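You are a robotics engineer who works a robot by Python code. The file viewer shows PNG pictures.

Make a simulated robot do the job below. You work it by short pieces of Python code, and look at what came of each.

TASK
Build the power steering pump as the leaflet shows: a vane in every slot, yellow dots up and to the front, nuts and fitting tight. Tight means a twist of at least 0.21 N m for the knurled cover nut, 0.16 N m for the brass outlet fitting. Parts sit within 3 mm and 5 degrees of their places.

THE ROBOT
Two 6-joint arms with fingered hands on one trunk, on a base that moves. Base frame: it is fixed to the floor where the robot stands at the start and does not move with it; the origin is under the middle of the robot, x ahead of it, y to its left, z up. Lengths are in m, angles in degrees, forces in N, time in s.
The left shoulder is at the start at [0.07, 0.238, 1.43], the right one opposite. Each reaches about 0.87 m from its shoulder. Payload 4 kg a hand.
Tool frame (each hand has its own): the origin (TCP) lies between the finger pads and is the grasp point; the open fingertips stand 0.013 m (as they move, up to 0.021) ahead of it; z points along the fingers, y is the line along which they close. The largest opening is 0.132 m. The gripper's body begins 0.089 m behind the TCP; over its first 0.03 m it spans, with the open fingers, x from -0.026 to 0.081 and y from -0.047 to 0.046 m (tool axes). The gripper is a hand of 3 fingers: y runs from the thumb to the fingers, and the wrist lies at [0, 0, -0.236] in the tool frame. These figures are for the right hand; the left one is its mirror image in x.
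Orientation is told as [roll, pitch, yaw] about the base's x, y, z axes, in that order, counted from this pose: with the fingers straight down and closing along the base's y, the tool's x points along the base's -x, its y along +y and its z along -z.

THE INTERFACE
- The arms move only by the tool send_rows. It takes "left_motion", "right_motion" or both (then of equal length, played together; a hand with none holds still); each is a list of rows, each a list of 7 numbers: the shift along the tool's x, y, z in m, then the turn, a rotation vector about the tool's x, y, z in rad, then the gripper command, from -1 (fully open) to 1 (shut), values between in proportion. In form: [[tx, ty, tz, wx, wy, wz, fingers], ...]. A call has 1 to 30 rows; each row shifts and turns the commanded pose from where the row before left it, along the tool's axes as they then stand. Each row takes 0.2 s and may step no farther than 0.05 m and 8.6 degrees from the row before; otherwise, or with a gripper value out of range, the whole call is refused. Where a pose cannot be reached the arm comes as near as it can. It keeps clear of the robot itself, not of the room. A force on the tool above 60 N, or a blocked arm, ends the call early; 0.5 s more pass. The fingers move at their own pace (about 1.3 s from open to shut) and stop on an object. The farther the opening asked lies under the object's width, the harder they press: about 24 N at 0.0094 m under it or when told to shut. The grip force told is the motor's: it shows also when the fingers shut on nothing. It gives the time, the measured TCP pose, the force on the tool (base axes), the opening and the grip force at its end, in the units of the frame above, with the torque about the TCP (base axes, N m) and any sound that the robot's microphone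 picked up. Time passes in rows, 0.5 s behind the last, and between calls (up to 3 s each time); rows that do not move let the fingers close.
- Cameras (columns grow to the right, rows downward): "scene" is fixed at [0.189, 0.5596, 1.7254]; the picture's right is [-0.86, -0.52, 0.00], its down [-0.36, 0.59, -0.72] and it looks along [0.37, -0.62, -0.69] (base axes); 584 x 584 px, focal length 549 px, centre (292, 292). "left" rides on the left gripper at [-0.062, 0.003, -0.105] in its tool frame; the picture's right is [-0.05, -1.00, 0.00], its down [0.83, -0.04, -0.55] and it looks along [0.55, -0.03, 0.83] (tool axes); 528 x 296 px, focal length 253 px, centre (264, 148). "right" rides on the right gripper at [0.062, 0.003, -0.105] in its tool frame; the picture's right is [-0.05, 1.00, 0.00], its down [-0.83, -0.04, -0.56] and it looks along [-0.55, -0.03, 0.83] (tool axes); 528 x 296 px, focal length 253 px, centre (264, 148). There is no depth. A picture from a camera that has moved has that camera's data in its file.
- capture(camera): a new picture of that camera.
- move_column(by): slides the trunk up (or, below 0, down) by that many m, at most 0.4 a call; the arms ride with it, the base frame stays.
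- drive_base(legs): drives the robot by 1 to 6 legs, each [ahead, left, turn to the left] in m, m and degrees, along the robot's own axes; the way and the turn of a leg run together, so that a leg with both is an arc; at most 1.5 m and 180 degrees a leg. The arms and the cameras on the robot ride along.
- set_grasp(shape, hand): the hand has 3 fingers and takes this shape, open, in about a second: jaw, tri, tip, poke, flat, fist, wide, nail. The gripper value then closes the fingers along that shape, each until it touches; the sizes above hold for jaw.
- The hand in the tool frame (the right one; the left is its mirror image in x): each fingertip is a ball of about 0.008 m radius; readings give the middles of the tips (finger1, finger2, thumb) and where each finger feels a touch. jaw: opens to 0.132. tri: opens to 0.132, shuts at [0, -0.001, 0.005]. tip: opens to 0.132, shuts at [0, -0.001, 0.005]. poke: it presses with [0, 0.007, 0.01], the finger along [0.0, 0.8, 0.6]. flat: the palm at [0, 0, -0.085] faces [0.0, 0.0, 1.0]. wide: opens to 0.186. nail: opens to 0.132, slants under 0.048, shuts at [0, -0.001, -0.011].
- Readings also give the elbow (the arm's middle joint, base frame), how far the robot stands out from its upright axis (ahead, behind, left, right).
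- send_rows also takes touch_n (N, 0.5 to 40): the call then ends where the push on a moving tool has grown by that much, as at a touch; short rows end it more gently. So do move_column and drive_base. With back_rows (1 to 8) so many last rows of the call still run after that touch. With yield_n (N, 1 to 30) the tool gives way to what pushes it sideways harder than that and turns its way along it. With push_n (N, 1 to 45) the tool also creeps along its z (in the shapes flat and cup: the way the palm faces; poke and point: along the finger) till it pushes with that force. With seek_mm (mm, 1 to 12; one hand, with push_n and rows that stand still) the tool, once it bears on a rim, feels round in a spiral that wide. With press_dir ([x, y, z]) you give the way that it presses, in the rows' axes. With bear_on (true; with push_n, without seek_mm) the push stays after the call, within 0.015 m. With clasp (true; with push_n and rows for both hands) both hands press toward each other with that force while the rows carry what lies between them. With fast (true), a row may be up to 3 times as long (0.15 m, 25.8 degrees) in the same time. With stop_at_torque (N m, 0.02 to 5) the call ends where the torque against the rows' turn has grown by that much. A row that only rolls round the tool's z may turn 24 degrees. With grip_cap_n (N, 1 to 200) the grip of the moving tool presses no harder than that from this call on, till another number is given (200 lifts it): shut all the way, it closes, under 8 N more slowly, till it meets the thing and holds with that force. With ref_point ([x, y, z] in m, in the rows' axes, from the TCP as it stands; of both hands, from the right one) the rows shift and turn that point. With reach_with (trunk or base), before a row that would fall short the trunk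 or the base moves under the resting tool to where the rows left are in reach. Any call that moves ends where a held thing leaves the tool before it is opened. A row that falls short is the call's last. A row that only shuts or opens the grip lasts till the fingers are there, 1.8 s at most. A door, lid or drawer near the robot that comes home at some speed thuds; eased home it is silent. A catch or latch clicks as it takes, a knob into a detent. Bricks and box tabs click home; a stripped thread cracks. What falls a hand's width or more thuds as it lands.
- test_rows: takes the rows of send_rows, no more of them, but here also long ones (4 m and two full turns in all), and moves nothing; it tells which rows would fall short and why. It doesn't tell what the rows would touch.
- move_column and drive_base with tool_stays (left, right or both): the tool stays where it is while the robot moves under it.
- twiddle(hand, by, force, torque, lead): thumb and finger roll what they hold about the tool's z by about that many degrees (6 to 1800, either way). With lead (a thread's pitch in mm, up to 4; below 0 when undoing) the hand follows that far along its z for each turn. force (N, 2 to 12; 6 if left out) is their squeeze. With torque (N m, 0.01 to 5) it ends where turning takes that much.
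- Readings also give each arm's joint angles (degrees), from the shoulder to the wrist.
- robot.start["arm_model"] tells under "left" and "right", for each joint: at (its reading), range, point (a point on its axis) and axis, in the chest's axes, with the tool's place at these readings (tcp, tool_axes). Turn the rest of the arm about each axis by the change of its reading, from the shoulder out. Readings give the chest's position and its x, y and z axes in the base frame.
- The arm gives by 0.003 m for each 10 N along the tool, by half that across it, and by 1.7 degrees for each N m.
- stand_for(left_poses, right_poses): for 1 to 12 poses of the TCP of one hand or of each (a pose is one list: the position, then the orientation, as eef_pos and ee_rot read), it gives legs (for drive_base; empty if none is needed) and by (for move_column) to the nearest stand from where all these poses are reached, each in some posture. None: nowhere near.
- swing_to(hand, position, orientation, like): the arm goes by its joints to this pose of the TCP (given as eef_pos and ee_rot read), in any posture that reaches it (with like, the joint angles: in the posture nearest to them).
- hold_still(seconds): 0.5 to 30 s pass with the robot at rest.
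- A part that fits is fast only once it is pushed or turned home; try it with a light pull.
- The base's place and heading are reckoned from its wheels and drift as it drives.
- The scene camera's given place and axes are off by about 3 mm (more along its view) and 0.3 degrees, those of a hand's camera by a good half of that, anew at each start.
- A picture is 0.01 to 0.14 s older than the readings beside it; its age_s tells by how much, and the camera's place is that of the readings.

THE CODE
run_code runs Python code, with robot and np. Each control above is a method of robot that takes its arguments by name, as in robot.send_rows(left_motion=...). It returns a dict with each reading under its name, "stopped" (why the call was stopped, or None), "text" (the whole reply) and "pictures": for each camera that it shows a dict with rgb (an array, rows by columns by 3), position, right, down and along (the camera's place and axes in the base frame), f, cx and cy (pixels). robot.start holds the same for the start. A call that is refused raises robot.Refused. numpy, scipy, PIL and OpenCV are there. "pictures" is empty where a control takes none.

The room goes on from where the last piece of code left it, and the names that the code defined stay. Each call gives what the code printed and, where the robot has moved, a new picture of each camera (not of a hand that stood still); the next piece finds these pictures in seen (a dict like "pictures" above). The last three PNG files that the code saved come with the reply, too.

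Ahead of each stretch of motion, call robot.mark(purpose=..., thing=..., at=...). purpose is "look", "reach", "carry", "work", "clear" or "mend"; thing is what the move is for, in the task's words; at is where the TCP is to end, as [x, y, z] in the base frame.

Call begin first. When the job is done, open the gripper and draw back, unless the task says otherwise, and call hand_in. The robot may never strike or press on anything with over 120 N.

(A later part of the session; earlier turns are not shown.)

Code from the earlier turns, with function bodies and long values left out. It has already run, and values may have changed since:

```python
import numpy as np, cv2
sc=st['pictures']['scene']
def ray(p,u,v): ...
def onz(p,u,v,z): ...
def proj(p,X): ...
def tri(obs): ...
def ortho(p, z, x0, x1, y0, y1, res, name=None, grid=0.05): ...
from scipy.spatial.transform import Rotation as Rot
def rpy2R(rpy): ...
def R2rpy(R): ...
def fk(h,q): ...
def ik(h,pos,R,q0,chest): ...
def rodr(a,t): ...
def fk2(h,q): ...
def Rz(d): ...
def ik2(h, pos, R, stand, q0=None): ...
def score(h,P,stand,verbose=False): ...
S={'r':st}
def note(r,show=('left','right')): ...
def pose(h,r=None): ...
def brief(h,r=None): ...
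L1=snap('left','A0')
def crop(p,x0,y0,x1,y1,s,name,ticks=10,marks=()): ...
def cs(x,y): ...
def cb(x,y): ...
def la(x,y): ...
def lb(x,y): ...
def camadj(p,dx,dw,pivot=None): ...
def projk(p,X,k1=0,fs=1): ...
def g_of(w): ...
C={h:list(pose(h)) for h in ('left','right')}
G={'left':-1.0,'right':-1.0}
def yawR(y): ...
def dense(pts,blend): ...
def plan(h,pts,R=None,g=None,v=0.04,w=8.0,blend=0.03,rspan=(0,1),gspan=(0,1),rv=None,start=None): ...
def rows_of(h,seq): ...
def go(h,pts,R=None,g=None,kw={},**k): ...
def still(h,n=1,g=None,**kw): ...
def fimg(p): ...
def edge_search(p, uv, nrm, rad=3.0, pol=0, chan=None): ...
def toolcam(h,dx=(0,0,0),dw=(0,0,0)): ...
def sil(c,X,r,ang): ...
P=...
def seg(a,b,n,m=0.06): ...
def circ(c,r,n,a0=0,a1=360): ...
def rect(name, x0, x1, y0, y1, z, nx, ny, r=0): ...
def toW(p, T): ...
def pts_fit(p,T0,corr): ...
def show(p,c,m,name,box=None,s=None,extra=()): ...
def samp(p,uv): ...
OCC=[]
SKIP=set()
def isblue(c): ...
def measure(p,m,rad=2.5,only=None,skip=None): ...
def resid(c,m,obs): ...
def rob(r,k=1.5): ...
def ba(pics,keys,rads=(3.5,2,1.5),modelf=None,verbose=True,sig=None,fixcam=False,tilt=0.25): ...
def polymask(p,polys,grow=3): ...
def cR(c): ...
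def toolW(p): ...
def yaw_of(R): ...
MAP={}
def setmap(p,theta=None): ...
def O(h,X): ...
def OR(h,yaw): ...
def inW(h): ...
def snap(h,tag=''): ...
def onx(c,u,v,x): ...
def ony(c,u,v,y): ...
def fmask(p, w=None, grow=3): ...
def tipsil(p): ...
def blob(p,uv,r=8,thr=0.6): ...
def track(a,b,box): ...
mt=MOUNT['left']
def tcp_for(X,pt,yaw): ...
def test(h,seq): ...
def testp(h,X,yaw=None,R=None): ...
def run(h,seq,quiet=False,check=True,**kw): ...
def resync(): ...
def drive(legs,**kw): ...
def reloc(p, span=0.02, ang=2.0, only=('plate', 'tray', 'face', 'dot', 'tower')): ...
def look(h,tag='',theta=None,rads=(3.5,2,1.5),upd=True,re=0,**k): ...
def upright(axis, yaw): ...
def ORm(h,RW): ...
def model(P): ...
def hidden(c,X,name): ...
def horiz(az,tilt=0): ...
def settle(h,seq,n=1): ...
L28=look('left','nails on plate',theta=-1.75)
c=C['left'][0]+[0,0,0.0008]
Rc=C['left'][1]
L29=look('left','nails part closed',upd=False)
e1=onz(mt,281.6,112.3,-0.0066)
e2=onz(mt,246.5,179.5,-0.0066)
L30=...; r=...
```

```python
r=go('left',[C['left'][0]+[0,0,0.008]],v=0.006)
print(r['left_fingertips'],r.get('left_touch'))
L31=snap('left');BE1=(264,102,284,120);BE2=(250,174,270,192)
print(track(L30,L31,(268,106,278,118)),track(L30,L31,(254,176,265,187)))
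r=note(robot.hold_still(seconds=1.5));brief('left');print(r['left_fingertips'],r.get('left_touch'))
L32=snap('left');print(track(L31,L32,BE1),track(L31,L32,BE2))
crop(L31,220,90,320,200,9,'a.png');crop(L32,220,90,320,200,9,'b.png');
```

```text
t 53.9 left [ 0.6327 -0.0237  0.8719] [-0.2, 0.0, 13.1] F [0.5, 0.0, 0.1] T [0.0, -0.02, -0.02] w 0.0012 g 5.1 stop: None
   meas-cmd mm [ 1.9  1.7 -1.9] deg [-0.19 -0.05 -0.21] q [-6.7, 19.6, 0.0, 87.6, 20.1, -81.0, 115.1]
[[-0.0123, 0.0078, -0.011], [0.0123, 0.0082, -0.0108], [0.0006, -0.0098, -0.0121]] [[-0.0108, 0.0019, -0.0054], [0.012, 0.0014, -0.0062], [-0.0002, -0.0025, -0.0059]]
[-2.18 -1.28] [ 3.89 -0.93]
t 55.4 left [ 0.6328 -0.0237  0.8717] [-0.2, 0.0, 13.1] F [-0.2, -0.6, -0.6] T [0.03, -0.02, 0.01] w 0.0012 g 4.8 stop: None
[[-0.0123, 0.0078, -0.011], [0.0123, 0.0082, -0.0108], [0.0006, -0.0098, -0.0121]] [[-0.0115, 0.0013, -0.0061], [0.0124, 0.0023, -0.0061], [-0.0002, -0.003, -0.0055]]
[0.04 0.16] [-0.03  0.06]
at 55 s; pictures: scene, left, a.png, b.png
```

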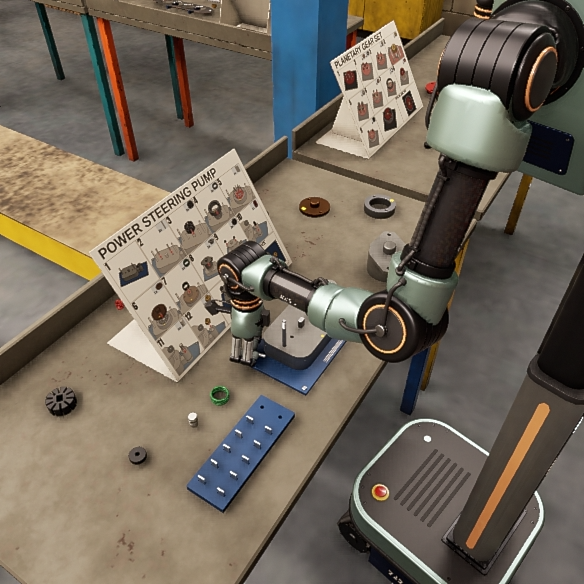

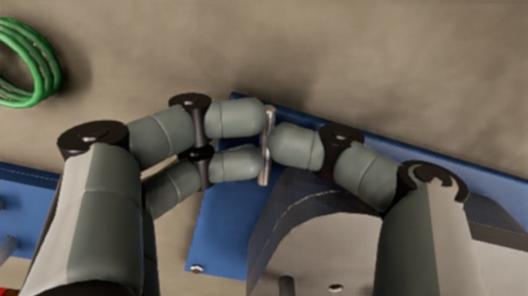

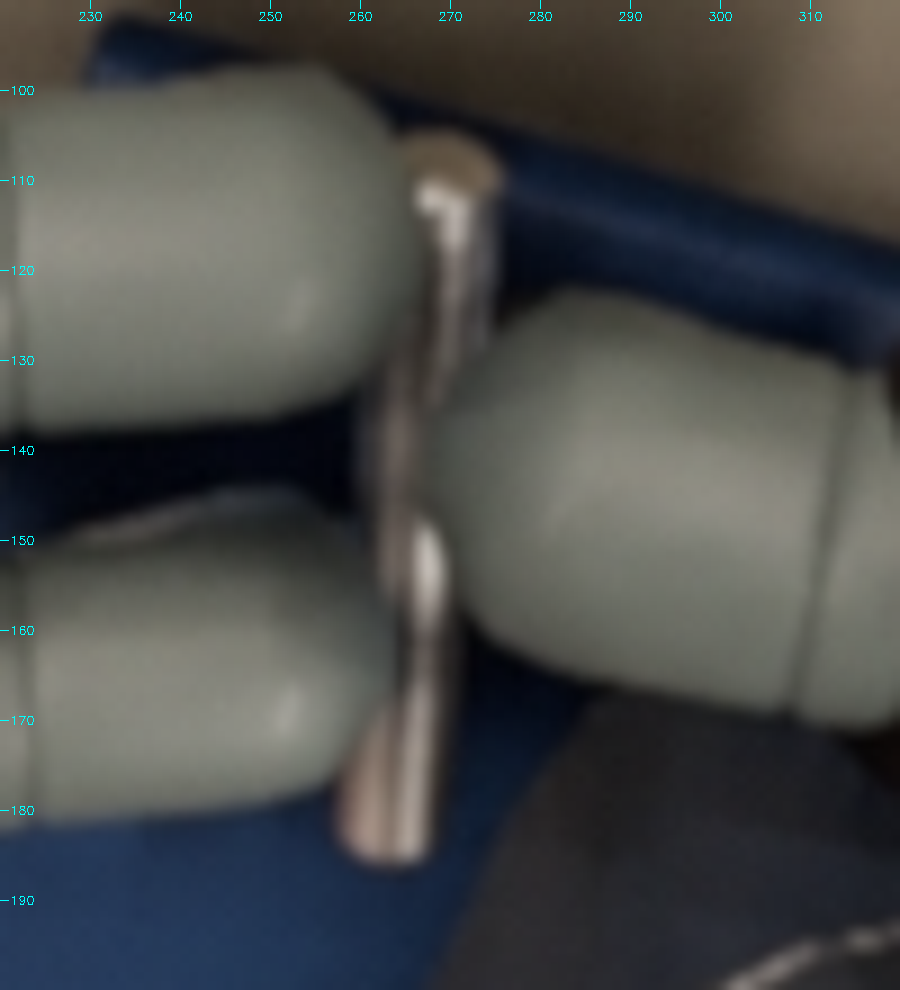

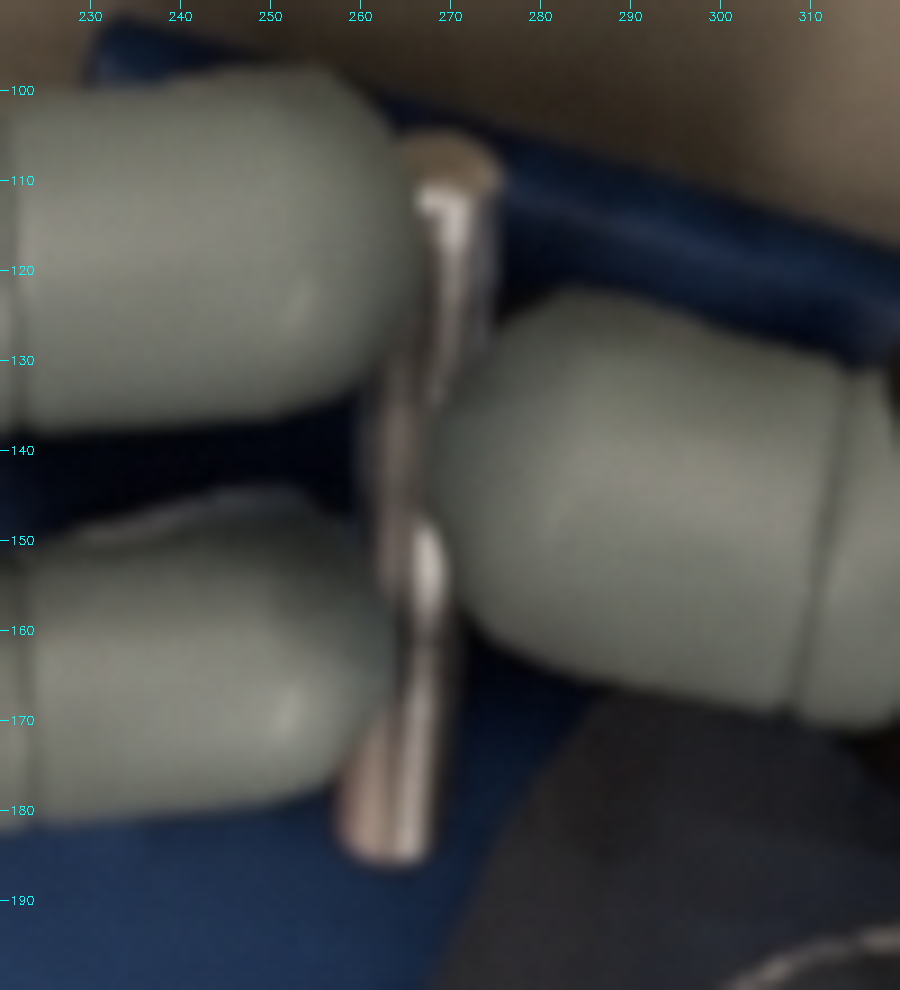

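```python
topd=onz(mt,269,108.8,-0.006);botd=onz(mt,262.8,182.3,-0.006);print(topd,botd,np.linalg.norm(topd-botd))
botd=topd+(botd-topd)/np.linalg.norm(botd-topd)*0.042
HL=np.array([P['cx'],P['cy']+P['hy'],P['fz']])
setmap(L28,theta=-1.75)
RH=horiz(-75,4);t2=HL+[0,0,0.095]-RH@botd;print(t2)
c=C['left'][0]
seq=plan('left',[c+[0,0,0.15],O('left',t2)],ORm('left',RH),v=0.025,rspan=(0.45,1.0),blend=0.04,w=7.5)
print(len(seq),test('left',seq[:30]))
q=S['r']['left_joint angles'];stand=(0.191,-0.2907,-12.9,1.489)
for p_,R_,g_ in seq[::2]+[seq[-1]]:
    q,e,mg,pts=ik2('left',p_,R_,stand,q);print(p_.round(3),q.round(0),round(e,1),'wrist',pts[5].round(3),'elbow',pts[3].round(2))
```

```text
[-0.0132 -0.0016 -0.006 ] [ 0.0286 -0.001  -0.006 ] 0.04171059361921399
tool in W [ 58.45  94.46 863.53] [-0.25  0.42 15.04] map -1.75 [ 569.56 -117.98    2.44]
[0.003  0.0283 1.0309]
21 every row is in reach
left fingertips at the last pose, as now bent (base frame): [[0.581, -0.075, 1.044], [0.58, -0.073, 1.02], [0.563, -0.077, 1.032]]
[ 0.631 -0.025  0.886] [ -7.  20.   0.  91.  20. -83. 116.] 0.0 wrist [ 0.631 -0.025  1.122] elbow [0.33 0.03 1.19]
[ 0.631 -0.025  0.935] [ -9.  24.   0. 100.  24. -91. 120.] 0.1 wrist [ 0.631 -0.025  1.172] elbow [0.33 0.06 1.2 ]
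[ 0.631 -0.025  0.978] [-11.  30.   0. 108.  30. -93. 123.] 0.1 wrist [ 0.622 -0.02   1.214] elbow [0.32 0.08 1.21]
[ 0.63  -0.026  0.993] [-21.  42.   0. 115.  40. -74. 121.] 0.0 wrist [0.584 0.009 1.222] elbow [0.3  0.15 1.26]
[ 0.627 -0.029  1.008] [-33.  56.   0. 118.  49. -49. 119.] 0.0 wrist [0.55 0.04 1.22] elbow [0.3  0.2  1.32]
[ 0.621 -0.037  1.019] [-45.  68.   0. 118.  56. -23. 111.] 0.0 wrist [0.522 0.068 1.207] elbow [0.31 0.23 1.38]
[ 0.612 -0.047  1.026] [-50.  67.   0. 113. 108. -10.  48.] 0.2 wrist [0.502 0.092 1.182] elbow [0.3  0.23 1.39]
[ 0.602 -0.058  1.029] [-47.  59.   0. 106. 145. -23.  -4.] 0.0 wrist [0.492 0.113 1.149] elbow [0.27 0.22 1.35]
[ 0.591 -0.07   1.03 ] [-41.  50.   0.  97. 146. -42. -19.] 0.0 wrist [0.493 0.129 1.112] elbow [0.26 0.19 1.31]
[ 0.581 -0.081  1.032] [-33.  43.   0.  86. 143. -60. -29.] 0.0 wrist [0.505 0.138 1.075] elbow [0.26 0.16 1.27]
[ 0.573 -0.09   1.033] [-26.  38.   0.  78. 139. -74. -35.] 0.0 wrist [0.519 0.14  1.05 ] elbow [0.27 0.14 1.25]
[ 0.573 -0.09   1.033] [-26.  38.   0.  78. 139. -74. -35.] 0.0 wrist [0.519 0.14  1.05 ] elbow [0.27 0.14 1.25]
at 55 s; pictures: scene
```

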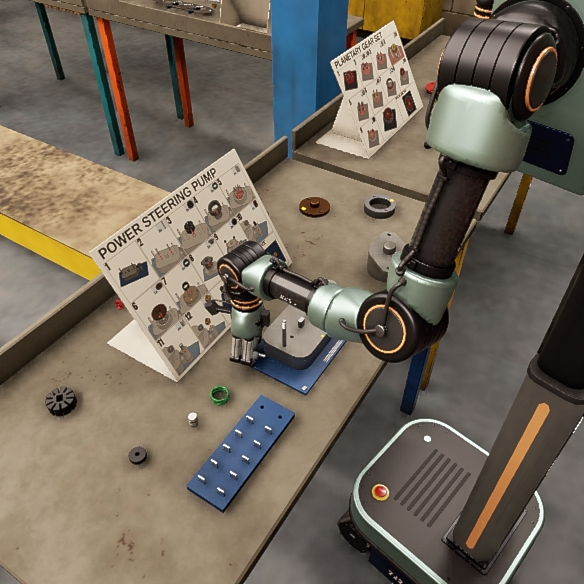

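```python
def through(h,keys,v=0.025,w=7.5):
    # smooth path through (pos,R) keys; spline in position, slerp in orientation
    from scipy.interpolate import PchipInterpolator
    from scipy.spatial.transform import RotationSpline,Slerp
    ps=np.array([C[h][0]]+[k[0] for k in keys]);Rs=Rot.from_matrix([C[h][1]]+[k[1] for k in keys])
    d=[max(np.linalg.norm(ps[i+1]-ps[i])/v,np.degrees((Rs[i+1]*Rs[i].inv()).magnitude())/w,1e-3) for i in range(len(keys))]
    t=np.r_[0,np.cumsum(d)];pi=PchipInterpolator(t,ps);sl=Slerp(t,Rs)
    u=np.linspace(0,t[-1],800);PP=pi(u);RR=sl(u)
    cost=np.maximum(np.linalg.norm(np.diff(PP,axis=0),axis=1)/v,np.degrees((RR[1:]*RR[:-1].inv()).magnitude())/w)+1e-9;T=np.r_[0,np.cumsum(cost)]
    n=int(np.ceil(T[-1]+1));wt=np.ones(n);wt[0]=wt[-1]=0.5
    uu=np.clip(np.interp(np.cumsum(wt)/wt.sum()*T[-1],T,u),0,t[-1])
    return [(pi(x),sl(x).as_matrix(),G[h]) for x in uu]
def joints(h,seq,every=2):
    r=S['r'];q=r[h+'_joint angles'];ca=np.array(r['chest axes']);stand=(*r['chest position'][:2],np.degrees(np.arctan2(ca[0][1],ca[0][0])),r['chest position'][2])
    for i,(p_,R_,g_) in enumerate(seq):
        q,e,mg,pts=ik2(h,p_,R_,stand,q)
        if i%every==0 or i==len(seq)-1: print(p_.round(3),q.round(0),round(e,1),'wrist',pts[5].round(3),'elbow',pts[3].round(2))
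c=C['left'][0]
seq=through('left',[(c+[0,0,0.11],C['left'][1]),(O('left',(0.045,0.085,1.02)),ORm('left',Rot.from_rotvec([np.radians(-15),0,0]).as_matrix()@yawR(-25))),(O('left',(0.025,0.06,1.03)),ORm('left',Rot.from_rotvec([np.radians(-50),np.radians(5),0]).as_matrix()@yawR(-65))),(O('left',t2),ORm('left',RH))])
print(len(seq),test('left',seq[:30]));joints('left',seq)
```

```text
25 every row is in reach
left fingertips at the last pose, as now bent (base frame): [[0.581, -0.075, 1.045], [0.58, -0.074, 1.021], [0.563, -0.078, 1.033]]
[ 0.631 -0.025  0.886] [ -8.  20.   0.  91.  20. -83. 116.] 0.0 wrist [ 0.631 -0.025  1.122] elbow [0.33 0.03 1.19]
[ 0.631 -0.025  0.934] [ -9.  24.   0. 100.  23. -91. 120.] 0.0 wrist [ 0.631 -0.025  1.171] elbow [0.33 0.05 1.19]
[ 0.631 -0.025  0.983] [ -9.  28.   0. 108.  28. -97. 125.] 0.0 wrist [ 0.631 -0.025  1.219] elbow [0.33 0.08 1.21]
[ 0.628 -0.027  1.002] [-12.  36.   0. 111.  39. -93. 116.] 0.0 wrist [ 0.624 -0.006  1.237] elbow [0.33 0.11 1.23]
[ 0.623 -0.03   1.015] [-14.  42.   0. 113.  50. -88. 105.] 0.0 wrist [0.619 0.011 1.248] elbow [0.33 0.14 1.25]
[ 0.617 -0.035  1.023] [-16.  48.   0. 113.  59. -82.  91.] 0.0 wrist [0.619 0.028 1.251] elbow [0.33 0.16 1.27]
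[ 0.612 -0.04   1.027] [-22.  56.   0. 111.  75. -68.  76.] 0.1 wrist [0.61  0.061 1.241] elbow [0.33 0.19 1.31]
[ 0.606 -0.046  1.03 ] [-25.  59.   0. 106.  90. -62.  55.] 0.1 wrist [0.608 0.09  1.223] elbow [0.33 0.2  1.33]
[ 0.6   -0.054  1.032] [-23.  56.   0.  99. 101. -67.  33.] 0.0 wrist [0.614 0.112 1.2  ] elbow [0.33 0.19 1.31]
[ 0.594 -0.062  1.033] [-24.  53.   0.  94. 111. -68.  15.] 0.0 wrist [0.603 0.129 1.171] elbow [0.32 0.19 1.3 ]
[ 0.587 -0.071  1.033] [-28.  51.   0.  91. 125. -63.  -6.] 0.0 wrist [0.567 0.142 1.133] elbow [0.3  0.18 1.3 ]
[ 0.579 -0.082  1.033] [-28.  44.   0.  85. 134. -67. -24.] 0.0 wrist [0.537 0.145 1.087] elbow [0.28 0.16 1.27]
[ 0.573 -0.09   1.033] [-26.  38.   0.  78. 139. -74. -35.] 0.0 wrist [0.519 0.14  1.05 ] elbow [0.27 0.14 1.25]
at 55 s; pictures: scene
```

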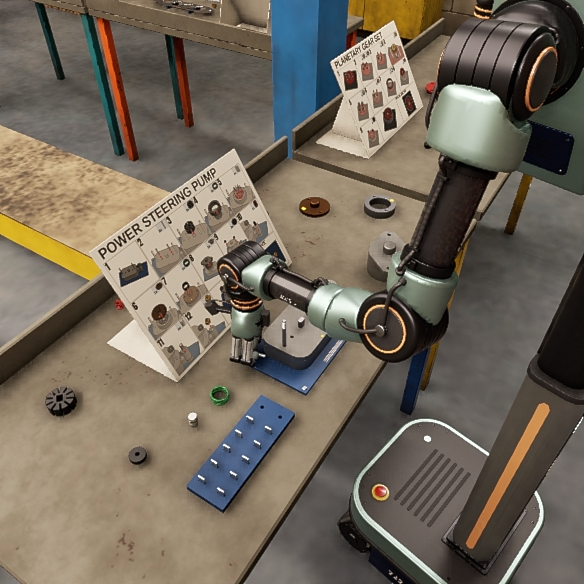

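```python
robot.mark(purpose='mend',thing='dowel',at=list(O('left',t2)))
r=run('left',settle('left',seq))
print(r['left_fingertips'],r.get('left_touch'))
L33=look('left','level hand high',theta=-1.75,rads=(5,2.5,1.5));S8=snap('scene')
show(L33,L33['W'],model(P),'a.png');crop(L33,220,90,320,200,9,'b.png');
```

```text
t 60.8 left [ 0.5754 -0.0864  1.0323] [-2.7, -86.1, -74.0] F [0.4, -0.3, 0.4] T [0.02, -0.02, -0.02] w 0.0 g 5.2 stop: None
   meas-cmd mm [ 2.   3.3 -1. ] deg [-0.14  0.15  0.06] q [-25.4, 38.0, 0.0, 77.2, 139.4, -74.3, -35.4]
[[-0.0128, 0.008, -0.0101], [0.0122, 0.0079, -0.0107], [0.0, -0.009, -0.0126]] [[-0.011, 0.002, -0.0028], [0.0116, 0.0019, -0.0036], [-0.0004, -0.0026, -0.0039]]
level hand high n 34 med px 0.15 pos [ -16.99  125.51 1097.95] d [ 3.4 -1.7  0.8] rot [ 0.34  0.2  -0.15] sd [0.37 0.23 0.71]
tool in W [   5.9    26.99 1031.04] [ -3.8  -85.71 -71.3 ] map -1.75 [ 566.73 -116.54    2.3 ]
at 61 s; pictures: scene, left, a.png, b.png
```

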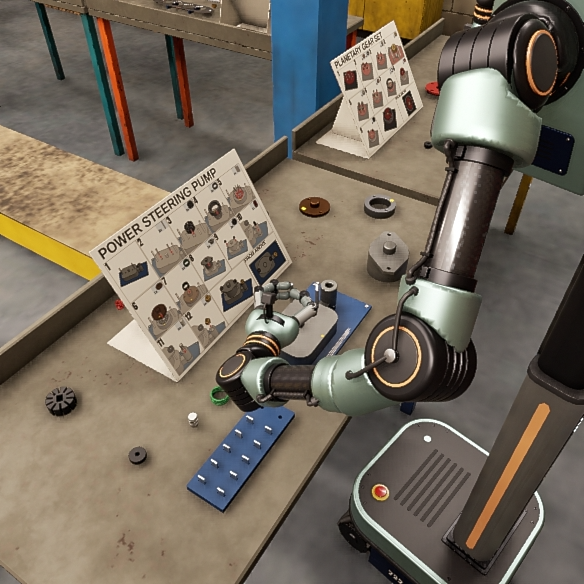

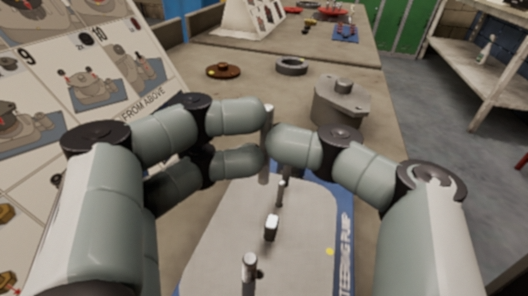

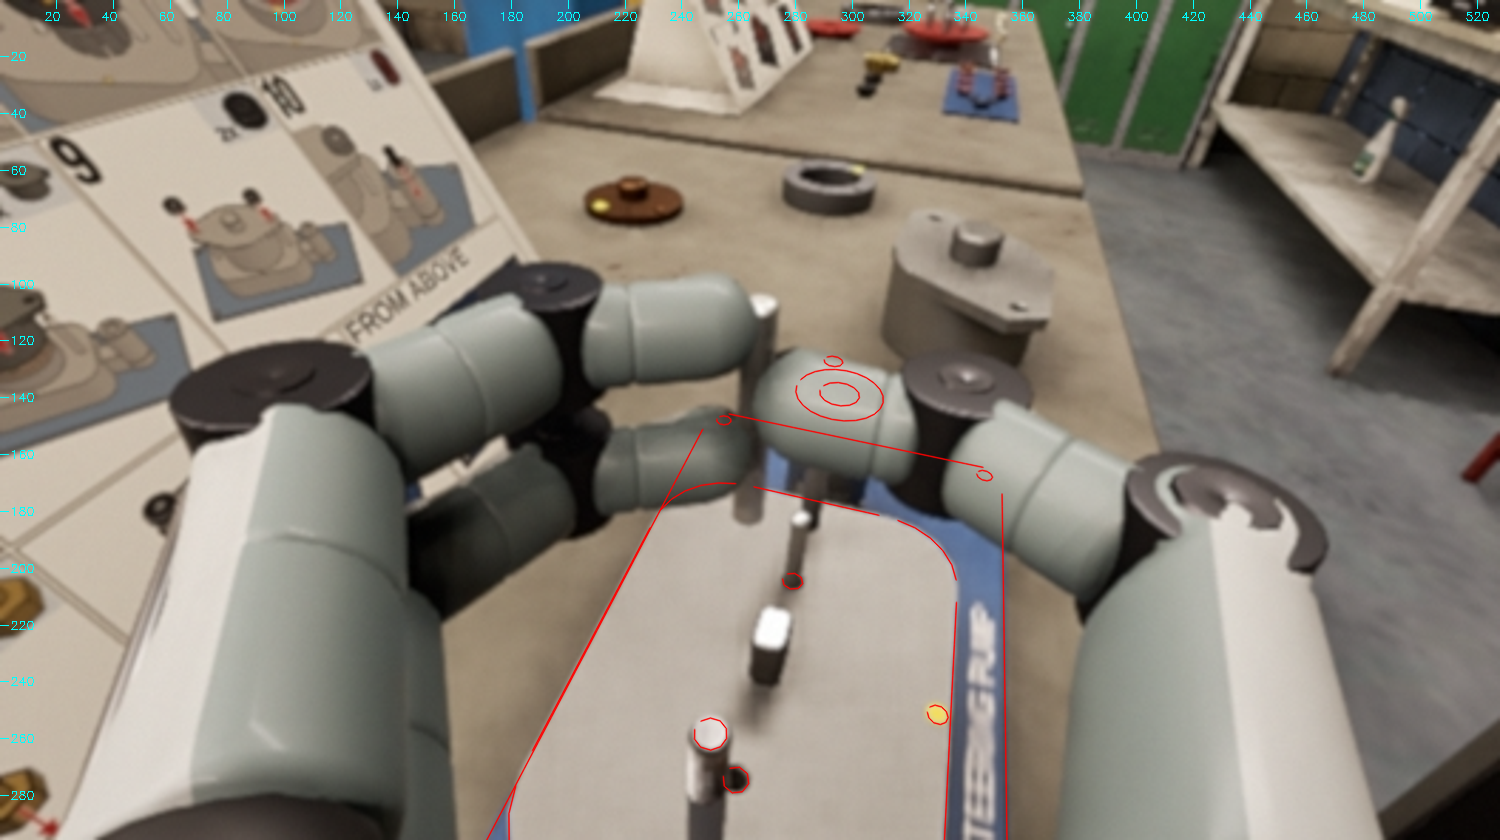

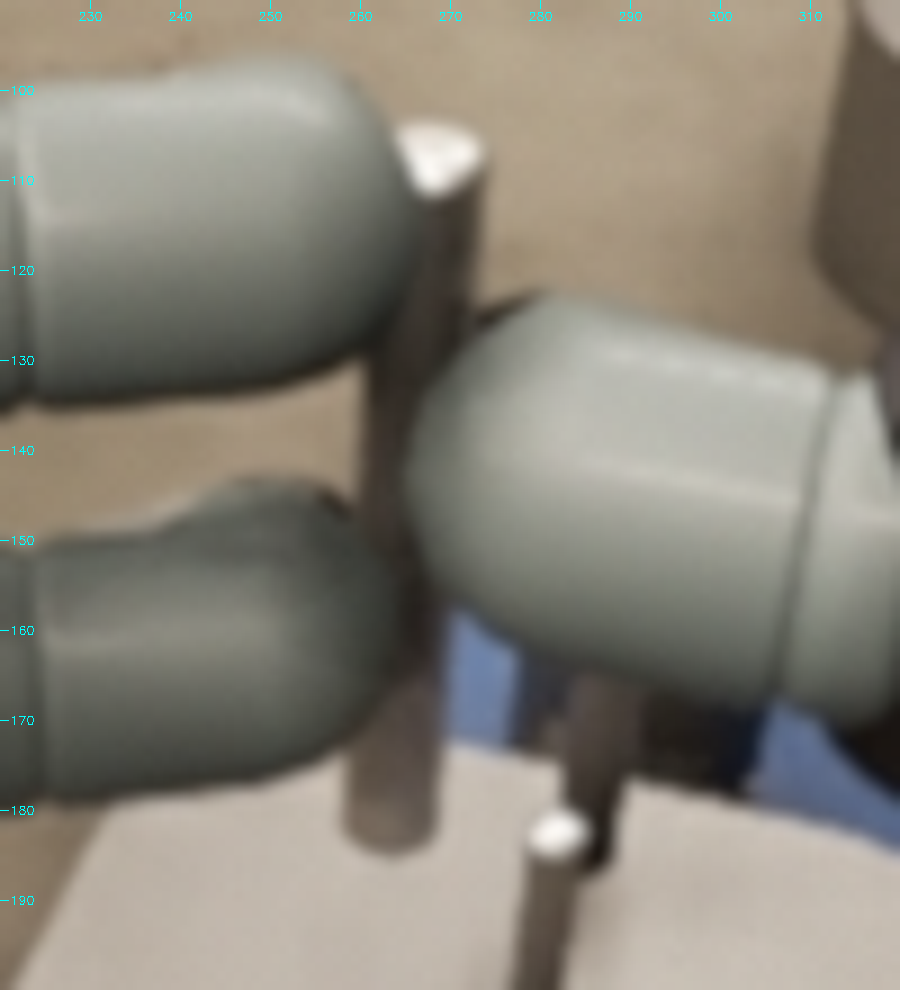

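```python
topd=onz(mt,268.2,107.6,-0.0043);botd=onz(mt,263.3,181.2,-0.0043);print(topd,botd,np.linalg.norm(topd-botd))
t3=HL+[0,0,0.006]-RH@botd
r=run('left',settle('left',plan('left',[O('left',t3+[0,0,0.06]),O('left',t3)],ORm('left',RH),v=0.025,blend=0.01)))
print(r['left_fingertips'],r.get('left_touch'))
L34=look('left','level hand low',theta=-1.75,upd=False)
tp,tR=toolW(L34);print(tp,tp+tR@botd,HL)
show(L34,L34['W'],model(P),'a.png');crop(L34,220,90,320,210,9,'b.png',marks=[proj(L34['W'],circ(HL,0.00345,20,0,359)[0])]);
```

```text
[-0.0129 -0.0013 -0.0043] [ 0.0293 -0.0013 -0.0043] 0.042187876761383664
t 62.5 left [ 0.5718 -0.084   0.9429] [-3.7, -86.1, -72.8] F [-0.5, 1.0, -0.8] T [0.02, 0.03, 0.01] w 0.0 g 4.8 stop: None
   meas-cmd mm [ 1.3  2.6 -1.8] deg [-0.16  0.22  0.26] q [-9.2, 27.6, 0.0, 45.6, 127.5, -88.6, -46.3]
[[-0.0128, 0.008, -0.0101], [0.0122, 0.0079, -0.0107], [0.0, -0.009, -0.0126]] [[-0.0109, 0.0022, -0.0033], [0.0104, 0.0022, -0.004], [0.0007, -0.003, -0.0034]]
level hand low n 60 med px 0.21 pos [ -21.67  129.37 1009.13] d [-0.9  0.5  0.5] rot [ 0.37  0.12 -0.39] sd [0.16 0.31 0.14]
[0.0012 0.0308 0.9422] [-0.0019  0.0367  0.9134] [-0.      0.0358  0.9075]
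at 62 s; pictures: scene, left, a.png, b.png
```

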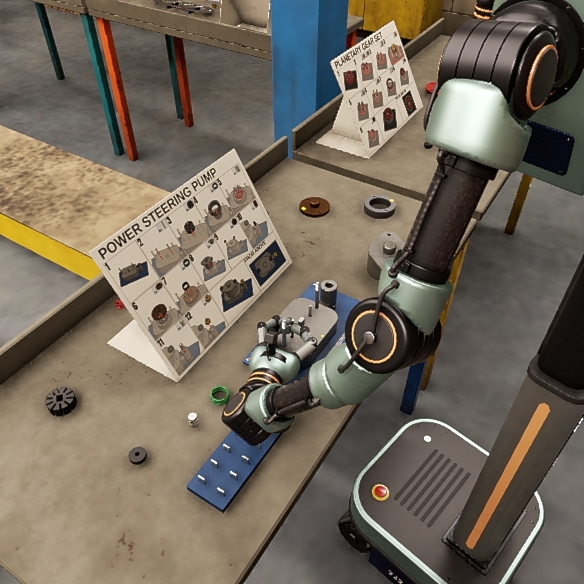

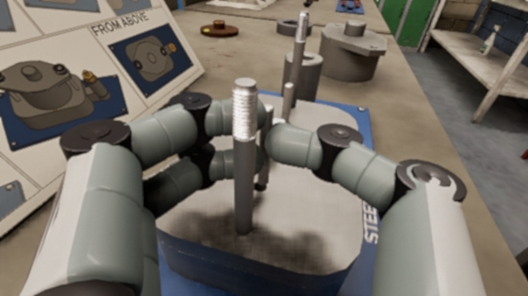

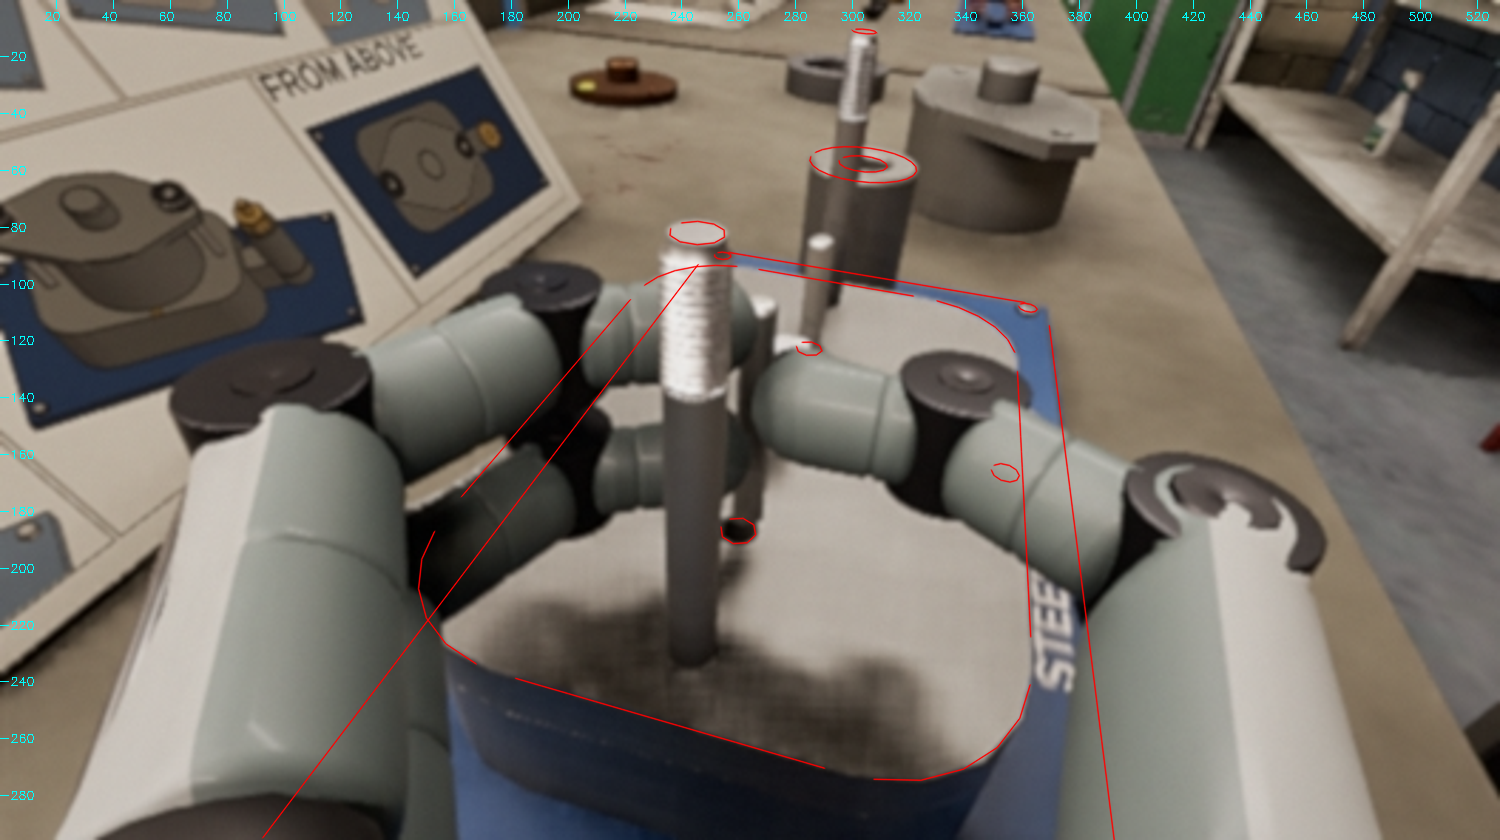

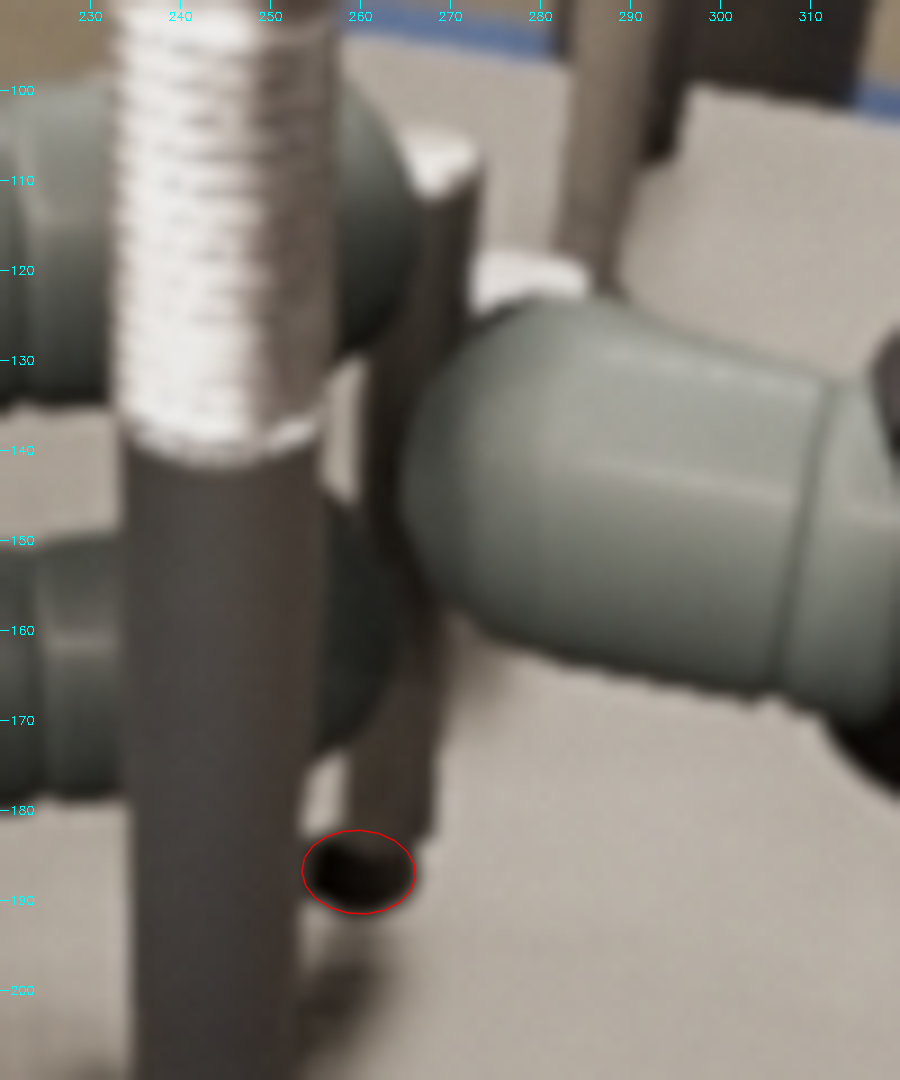

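```python
def shiftW(h,d): return C[h][0]+Rz(MAP[h][0])@np.array(d,float)
b=tp+tR@botd
r=run('left',settle('left',plan('left',[shiftW('left',np.r_[(HL-b)[:2],-0.0035])])))
L35=look('left','level hand mouth',theta=-1.75,upd=False)
tp,tR=toolW(L35);b=tp+tR@botd;print(b,HL-b,r.get('left_touch'))
crop(L35,220,90,320,210,9,'b.png',marks=[proj(L35['W'],circ(HL,0.00345,20,0,359)[0])]);
if np.linalg.norm((HL-b)[:2])<0.0008:
    r=go('left',[shiftW('left',np.r_[(HL-b)[:2]*0.7,-0.002]),shiftW('left',np.r_[(HL-b)[:2]*0.7,-0.0105])],v=0.002,blend=0.001,kw=dict(touch_n=1.8))
    L36=look('left','level hand in',theta=-1.75,upd=False)
    tp,tR=toolW(L36);b=tp+tR@botd;print(b,HL-b,r.get('left_touch'))
    crop(L36,220,90,320,210,9,'c.png',marks=[proj(L36['W'],circ(HL,0.00345,20,0,359)[0])]);
```

```text
t 63.1 left [ 0.5738 -0.0841  0.9403] [-3.6, -86.1, -73.2] F [0.5, -0.6, 0.4] T [0.02, 0.03, -0.03] w 0.0 g 4.8 stop: None
   meas-cmd mm [ 1.4  3.5 -0.9] deg [-0.16  0.21 -0.04] q [-8.1, 27.2, 0.0, 44.0, 126.9, -89.0, -46.9]
level hand mouth n 56 med px 0.21 pos [ -19.74  128.18 1006.04] d [-1.4  0.2  0.9] rot [ 0.45  0.03 -0.15] sd [0.12 0.22 0.1 ]
[0.0001 0.0357 0.9102] [-0.0001  0.0002 -0.0026] [[-0.0115, 0.0021, -0.0034], [0.0112, 0.0019, -0.0039], [-0.0004, -0.003, -0.0034]]
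t 64.8 left [ 0.5732 -0.0845  0.9296] [-4.0, -86.1, -72.7] F [0.5, -0.2, 0.2] T [0.01, 0.03, 0.04] w 0.0 g 5.3 stop: None
   meas-cmd mm [ 0.9  3.  -1.1] deg [-0.17  0.24  0.06] q [-4.5, 26.2, 0.0, 37.2, 125.0, -91.4, -49.7]
level hand in n 64 med px 0.22 pos [-19.41 128.58 995.17] d [-0.8  0.5  0.5] rot [ 0.39  0.21 -0.14] sd [0.11 0.06 0.07]
[0.0003 0.036  0.8993] [-0.0003 -0.0002  0.0082] [[-0.0095, 0.0019, -0.004], [0.0149, 0.0019, -0.0039], [0.0002, -0.0037, -0.0052]]
at 65 s; pictures: scene, left, b.png, c.png
```

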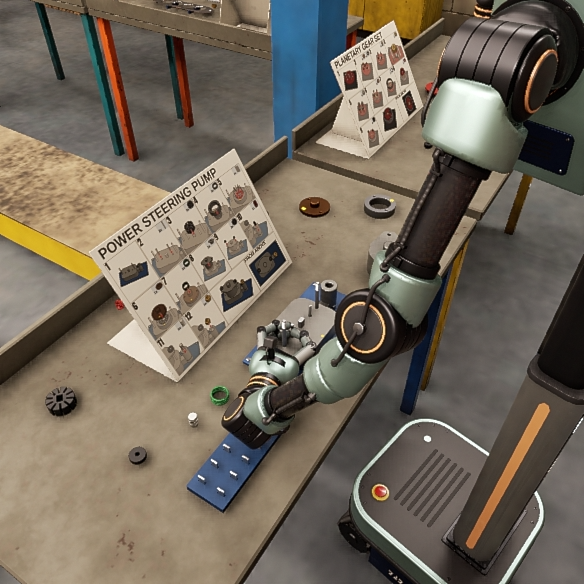

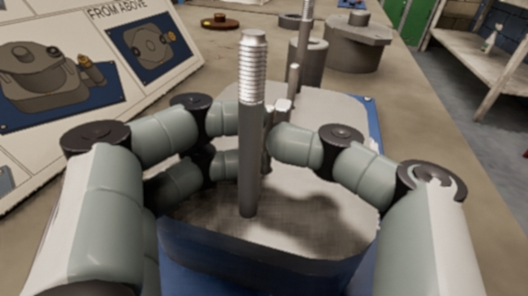

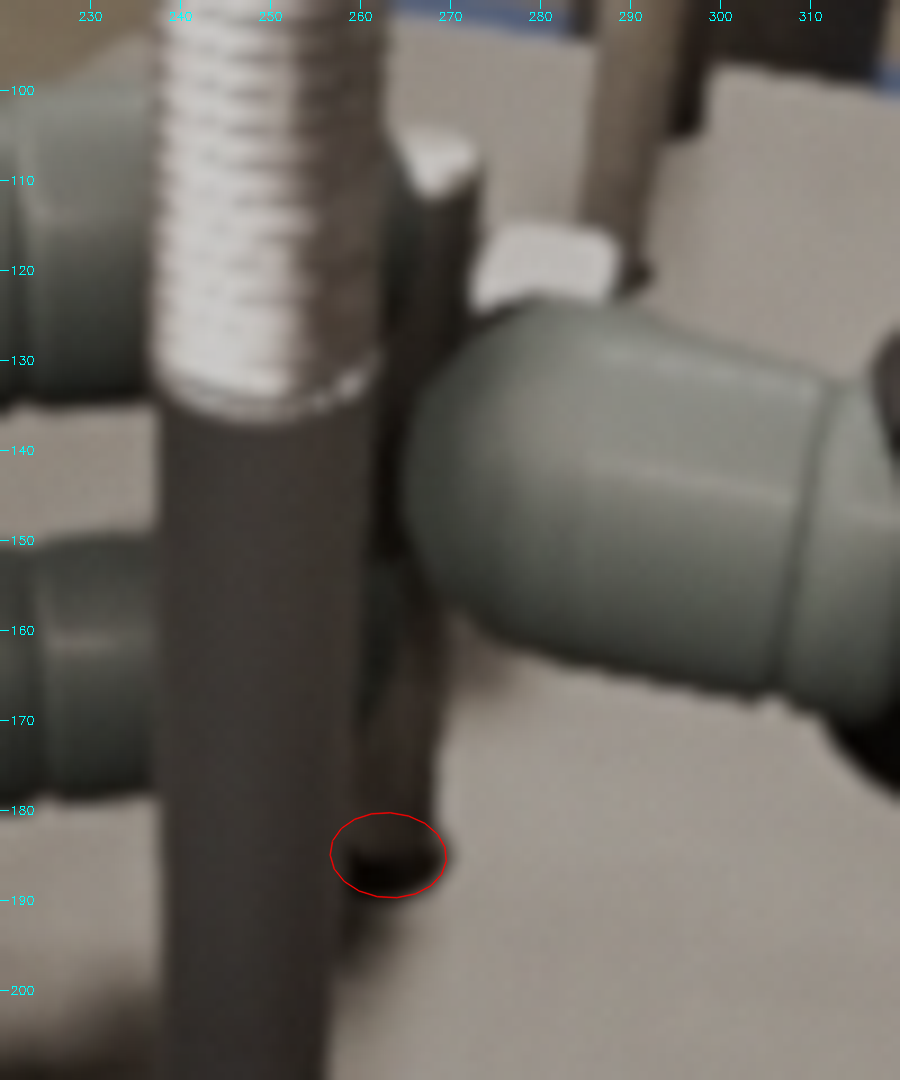

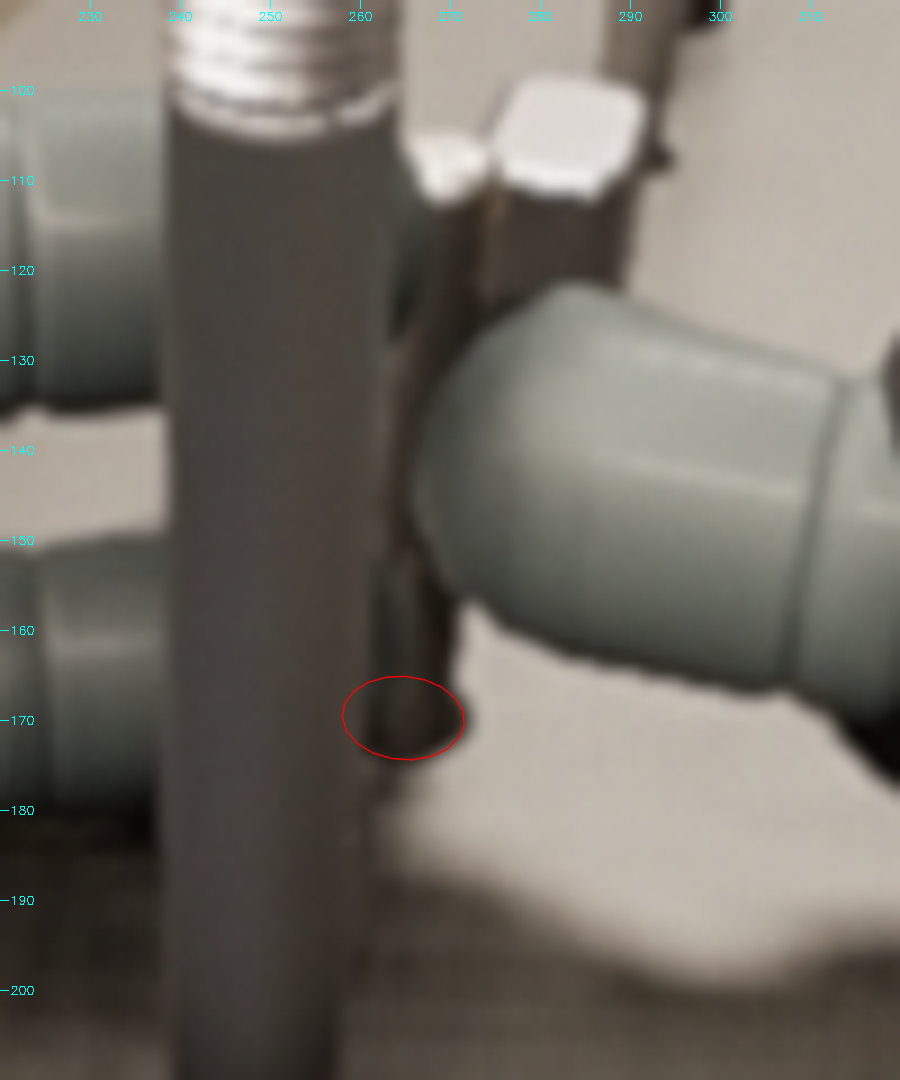

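```python
robot.mark(purpose='clear',thing='dowel',at=list(C['left'][0]+[0,0,0.09]))
r=still('left',2,g=g_of(0.018))
L37=look('left','released',theta=-1.75,upd=False)
crop(L37,220,80,320,210,8,'a.png',marks=[proj(L37['W'],circ(HL,0.00345,20,0,359)[0]),proj(L37['W'],circ(HL+[0,0,0.0298],0.003,20,0,359)[0])]);
r=go('left',[C['left'][0]+[0,0,0.095]],v=0.025)
L38=look('left','both dowels',theta=-1.75,upd=False)
crop(L38,210,150,330,296,7,'b.png',marks=[proj(L38['W'],circ(HL,0.00345,20,0,359)[0]),proj(L38['W'],circ(HL+[0,0,0.0298],0.003,20,0,359)[0])]);
```

```text
t 66.2 left [ 0.5731 -0.0843  0.9296] [-3.7, -86.1, -73.0] F [-0.1, 0.9, -0.9] T [0.01, -0.01, 0.0] w 0.0165 g 0.1 stop: None
   meas-cmd mm [ 0.8  3.2 -1.1] deg [-0.16  0.22  0.06] q [-4.6, 26.2, 0.0, 37.2, 125.0, -91.4, -49.6]
released n 68 med px 0.19 pos [-19.43 128.72 995.21] d [-0.8  0.6  0.5] rot [ 0.42  0.26 -0.14] sd [0.11 0.06 0.06]
t 67.8 left [ 0.5755 -0.0849  1.0237] [-4.0, -85.9, -72.9] F [0.8, -0.8, -0.1] T [0.01, -0.03, -0.03] w 0.0165 g 0.0 stop: None
   meas-cmd mm [ 3.2  2.6 -2. ] deg [ 0.02  0.3  -0.14] q [-24.6, 37.2, 0.0, 75.3, 138.4, -75.5, -35.9]
both dowels n 82 med px 0.15 pos [ -18.7   127.44 1090.94] d [-0.5 -0.5  0.9] rot [0.33 0.14 0.07] sd [0.15 0.11 0.19]
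at 68 s; pictures: scene, left, a.png, b.png
```

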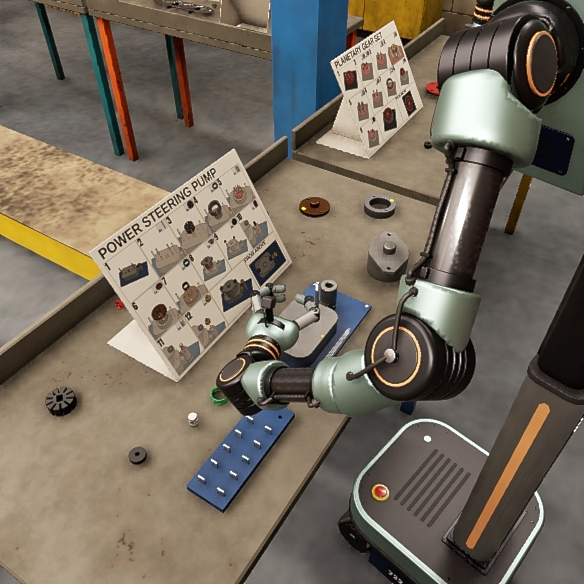

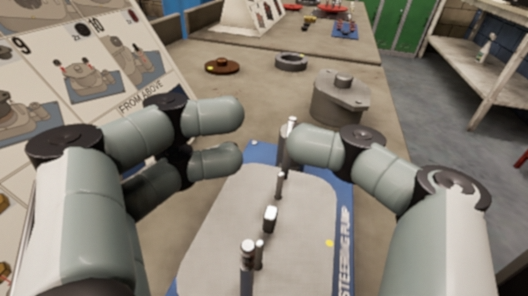

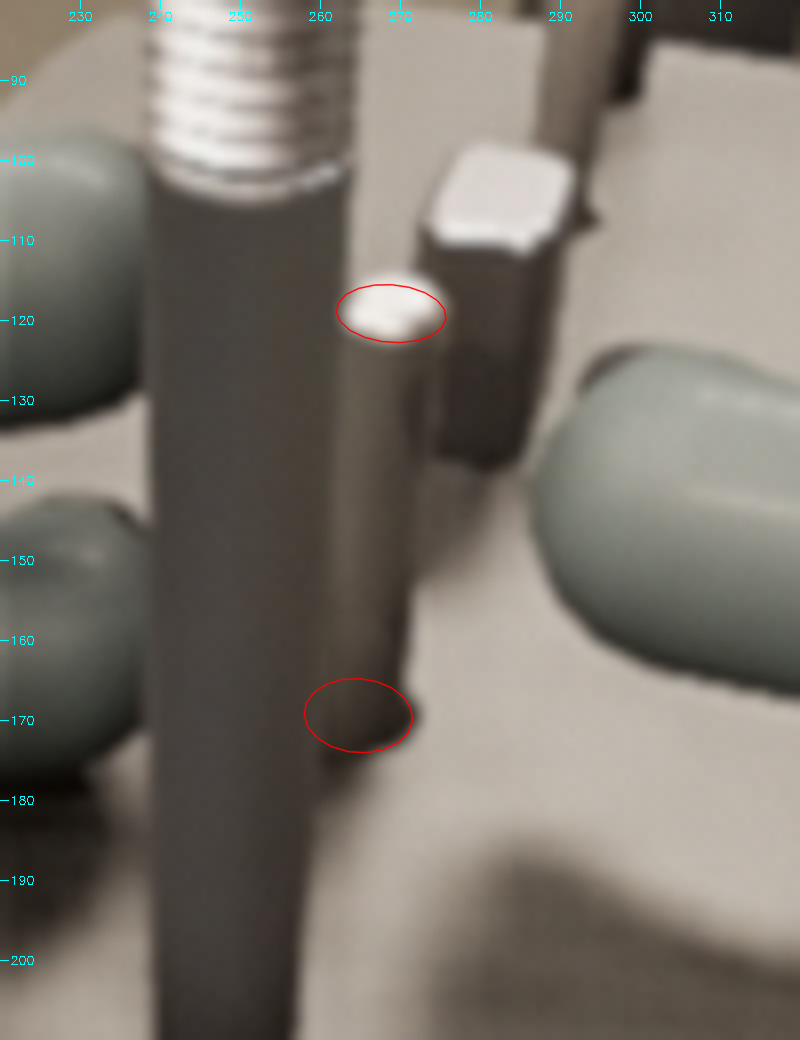

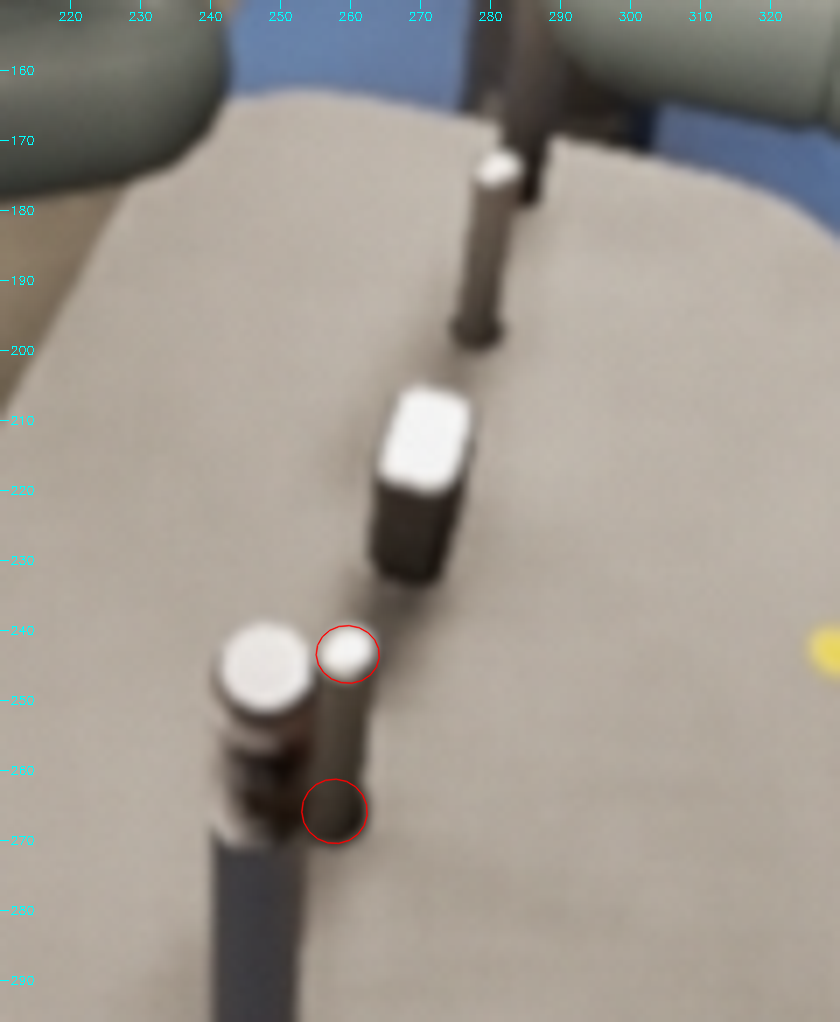

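```python
OCC.append(('dwl',0,0.0358,0.003,0.9,0.9373));SKIP.add('holeL')
def orthoW(p,z,cx,cy,half,res=0.0001,name='a.png',grid=0.01):
    q=dict(p['W']);q['rgb']=p['rgb'];return ortho(q,z,cx-half,cx+half,cy-half,cy+half,res,name,grid)
print(onz(sc['W'],60.5,398,0.880))
orthoW(sc,0.880,0.29,0.37,0.045,name='a.png');crop(sc,38,378,84,424,20,'b.png',ticks=5)
orthoW(L1,0.880,0.06,0.24,0.07,res=0.00015,name='c.png');
```

```text
[0.2956 0.3747 0.88  ]
at 68 s; pictures: a.png, b.png, c.png
```

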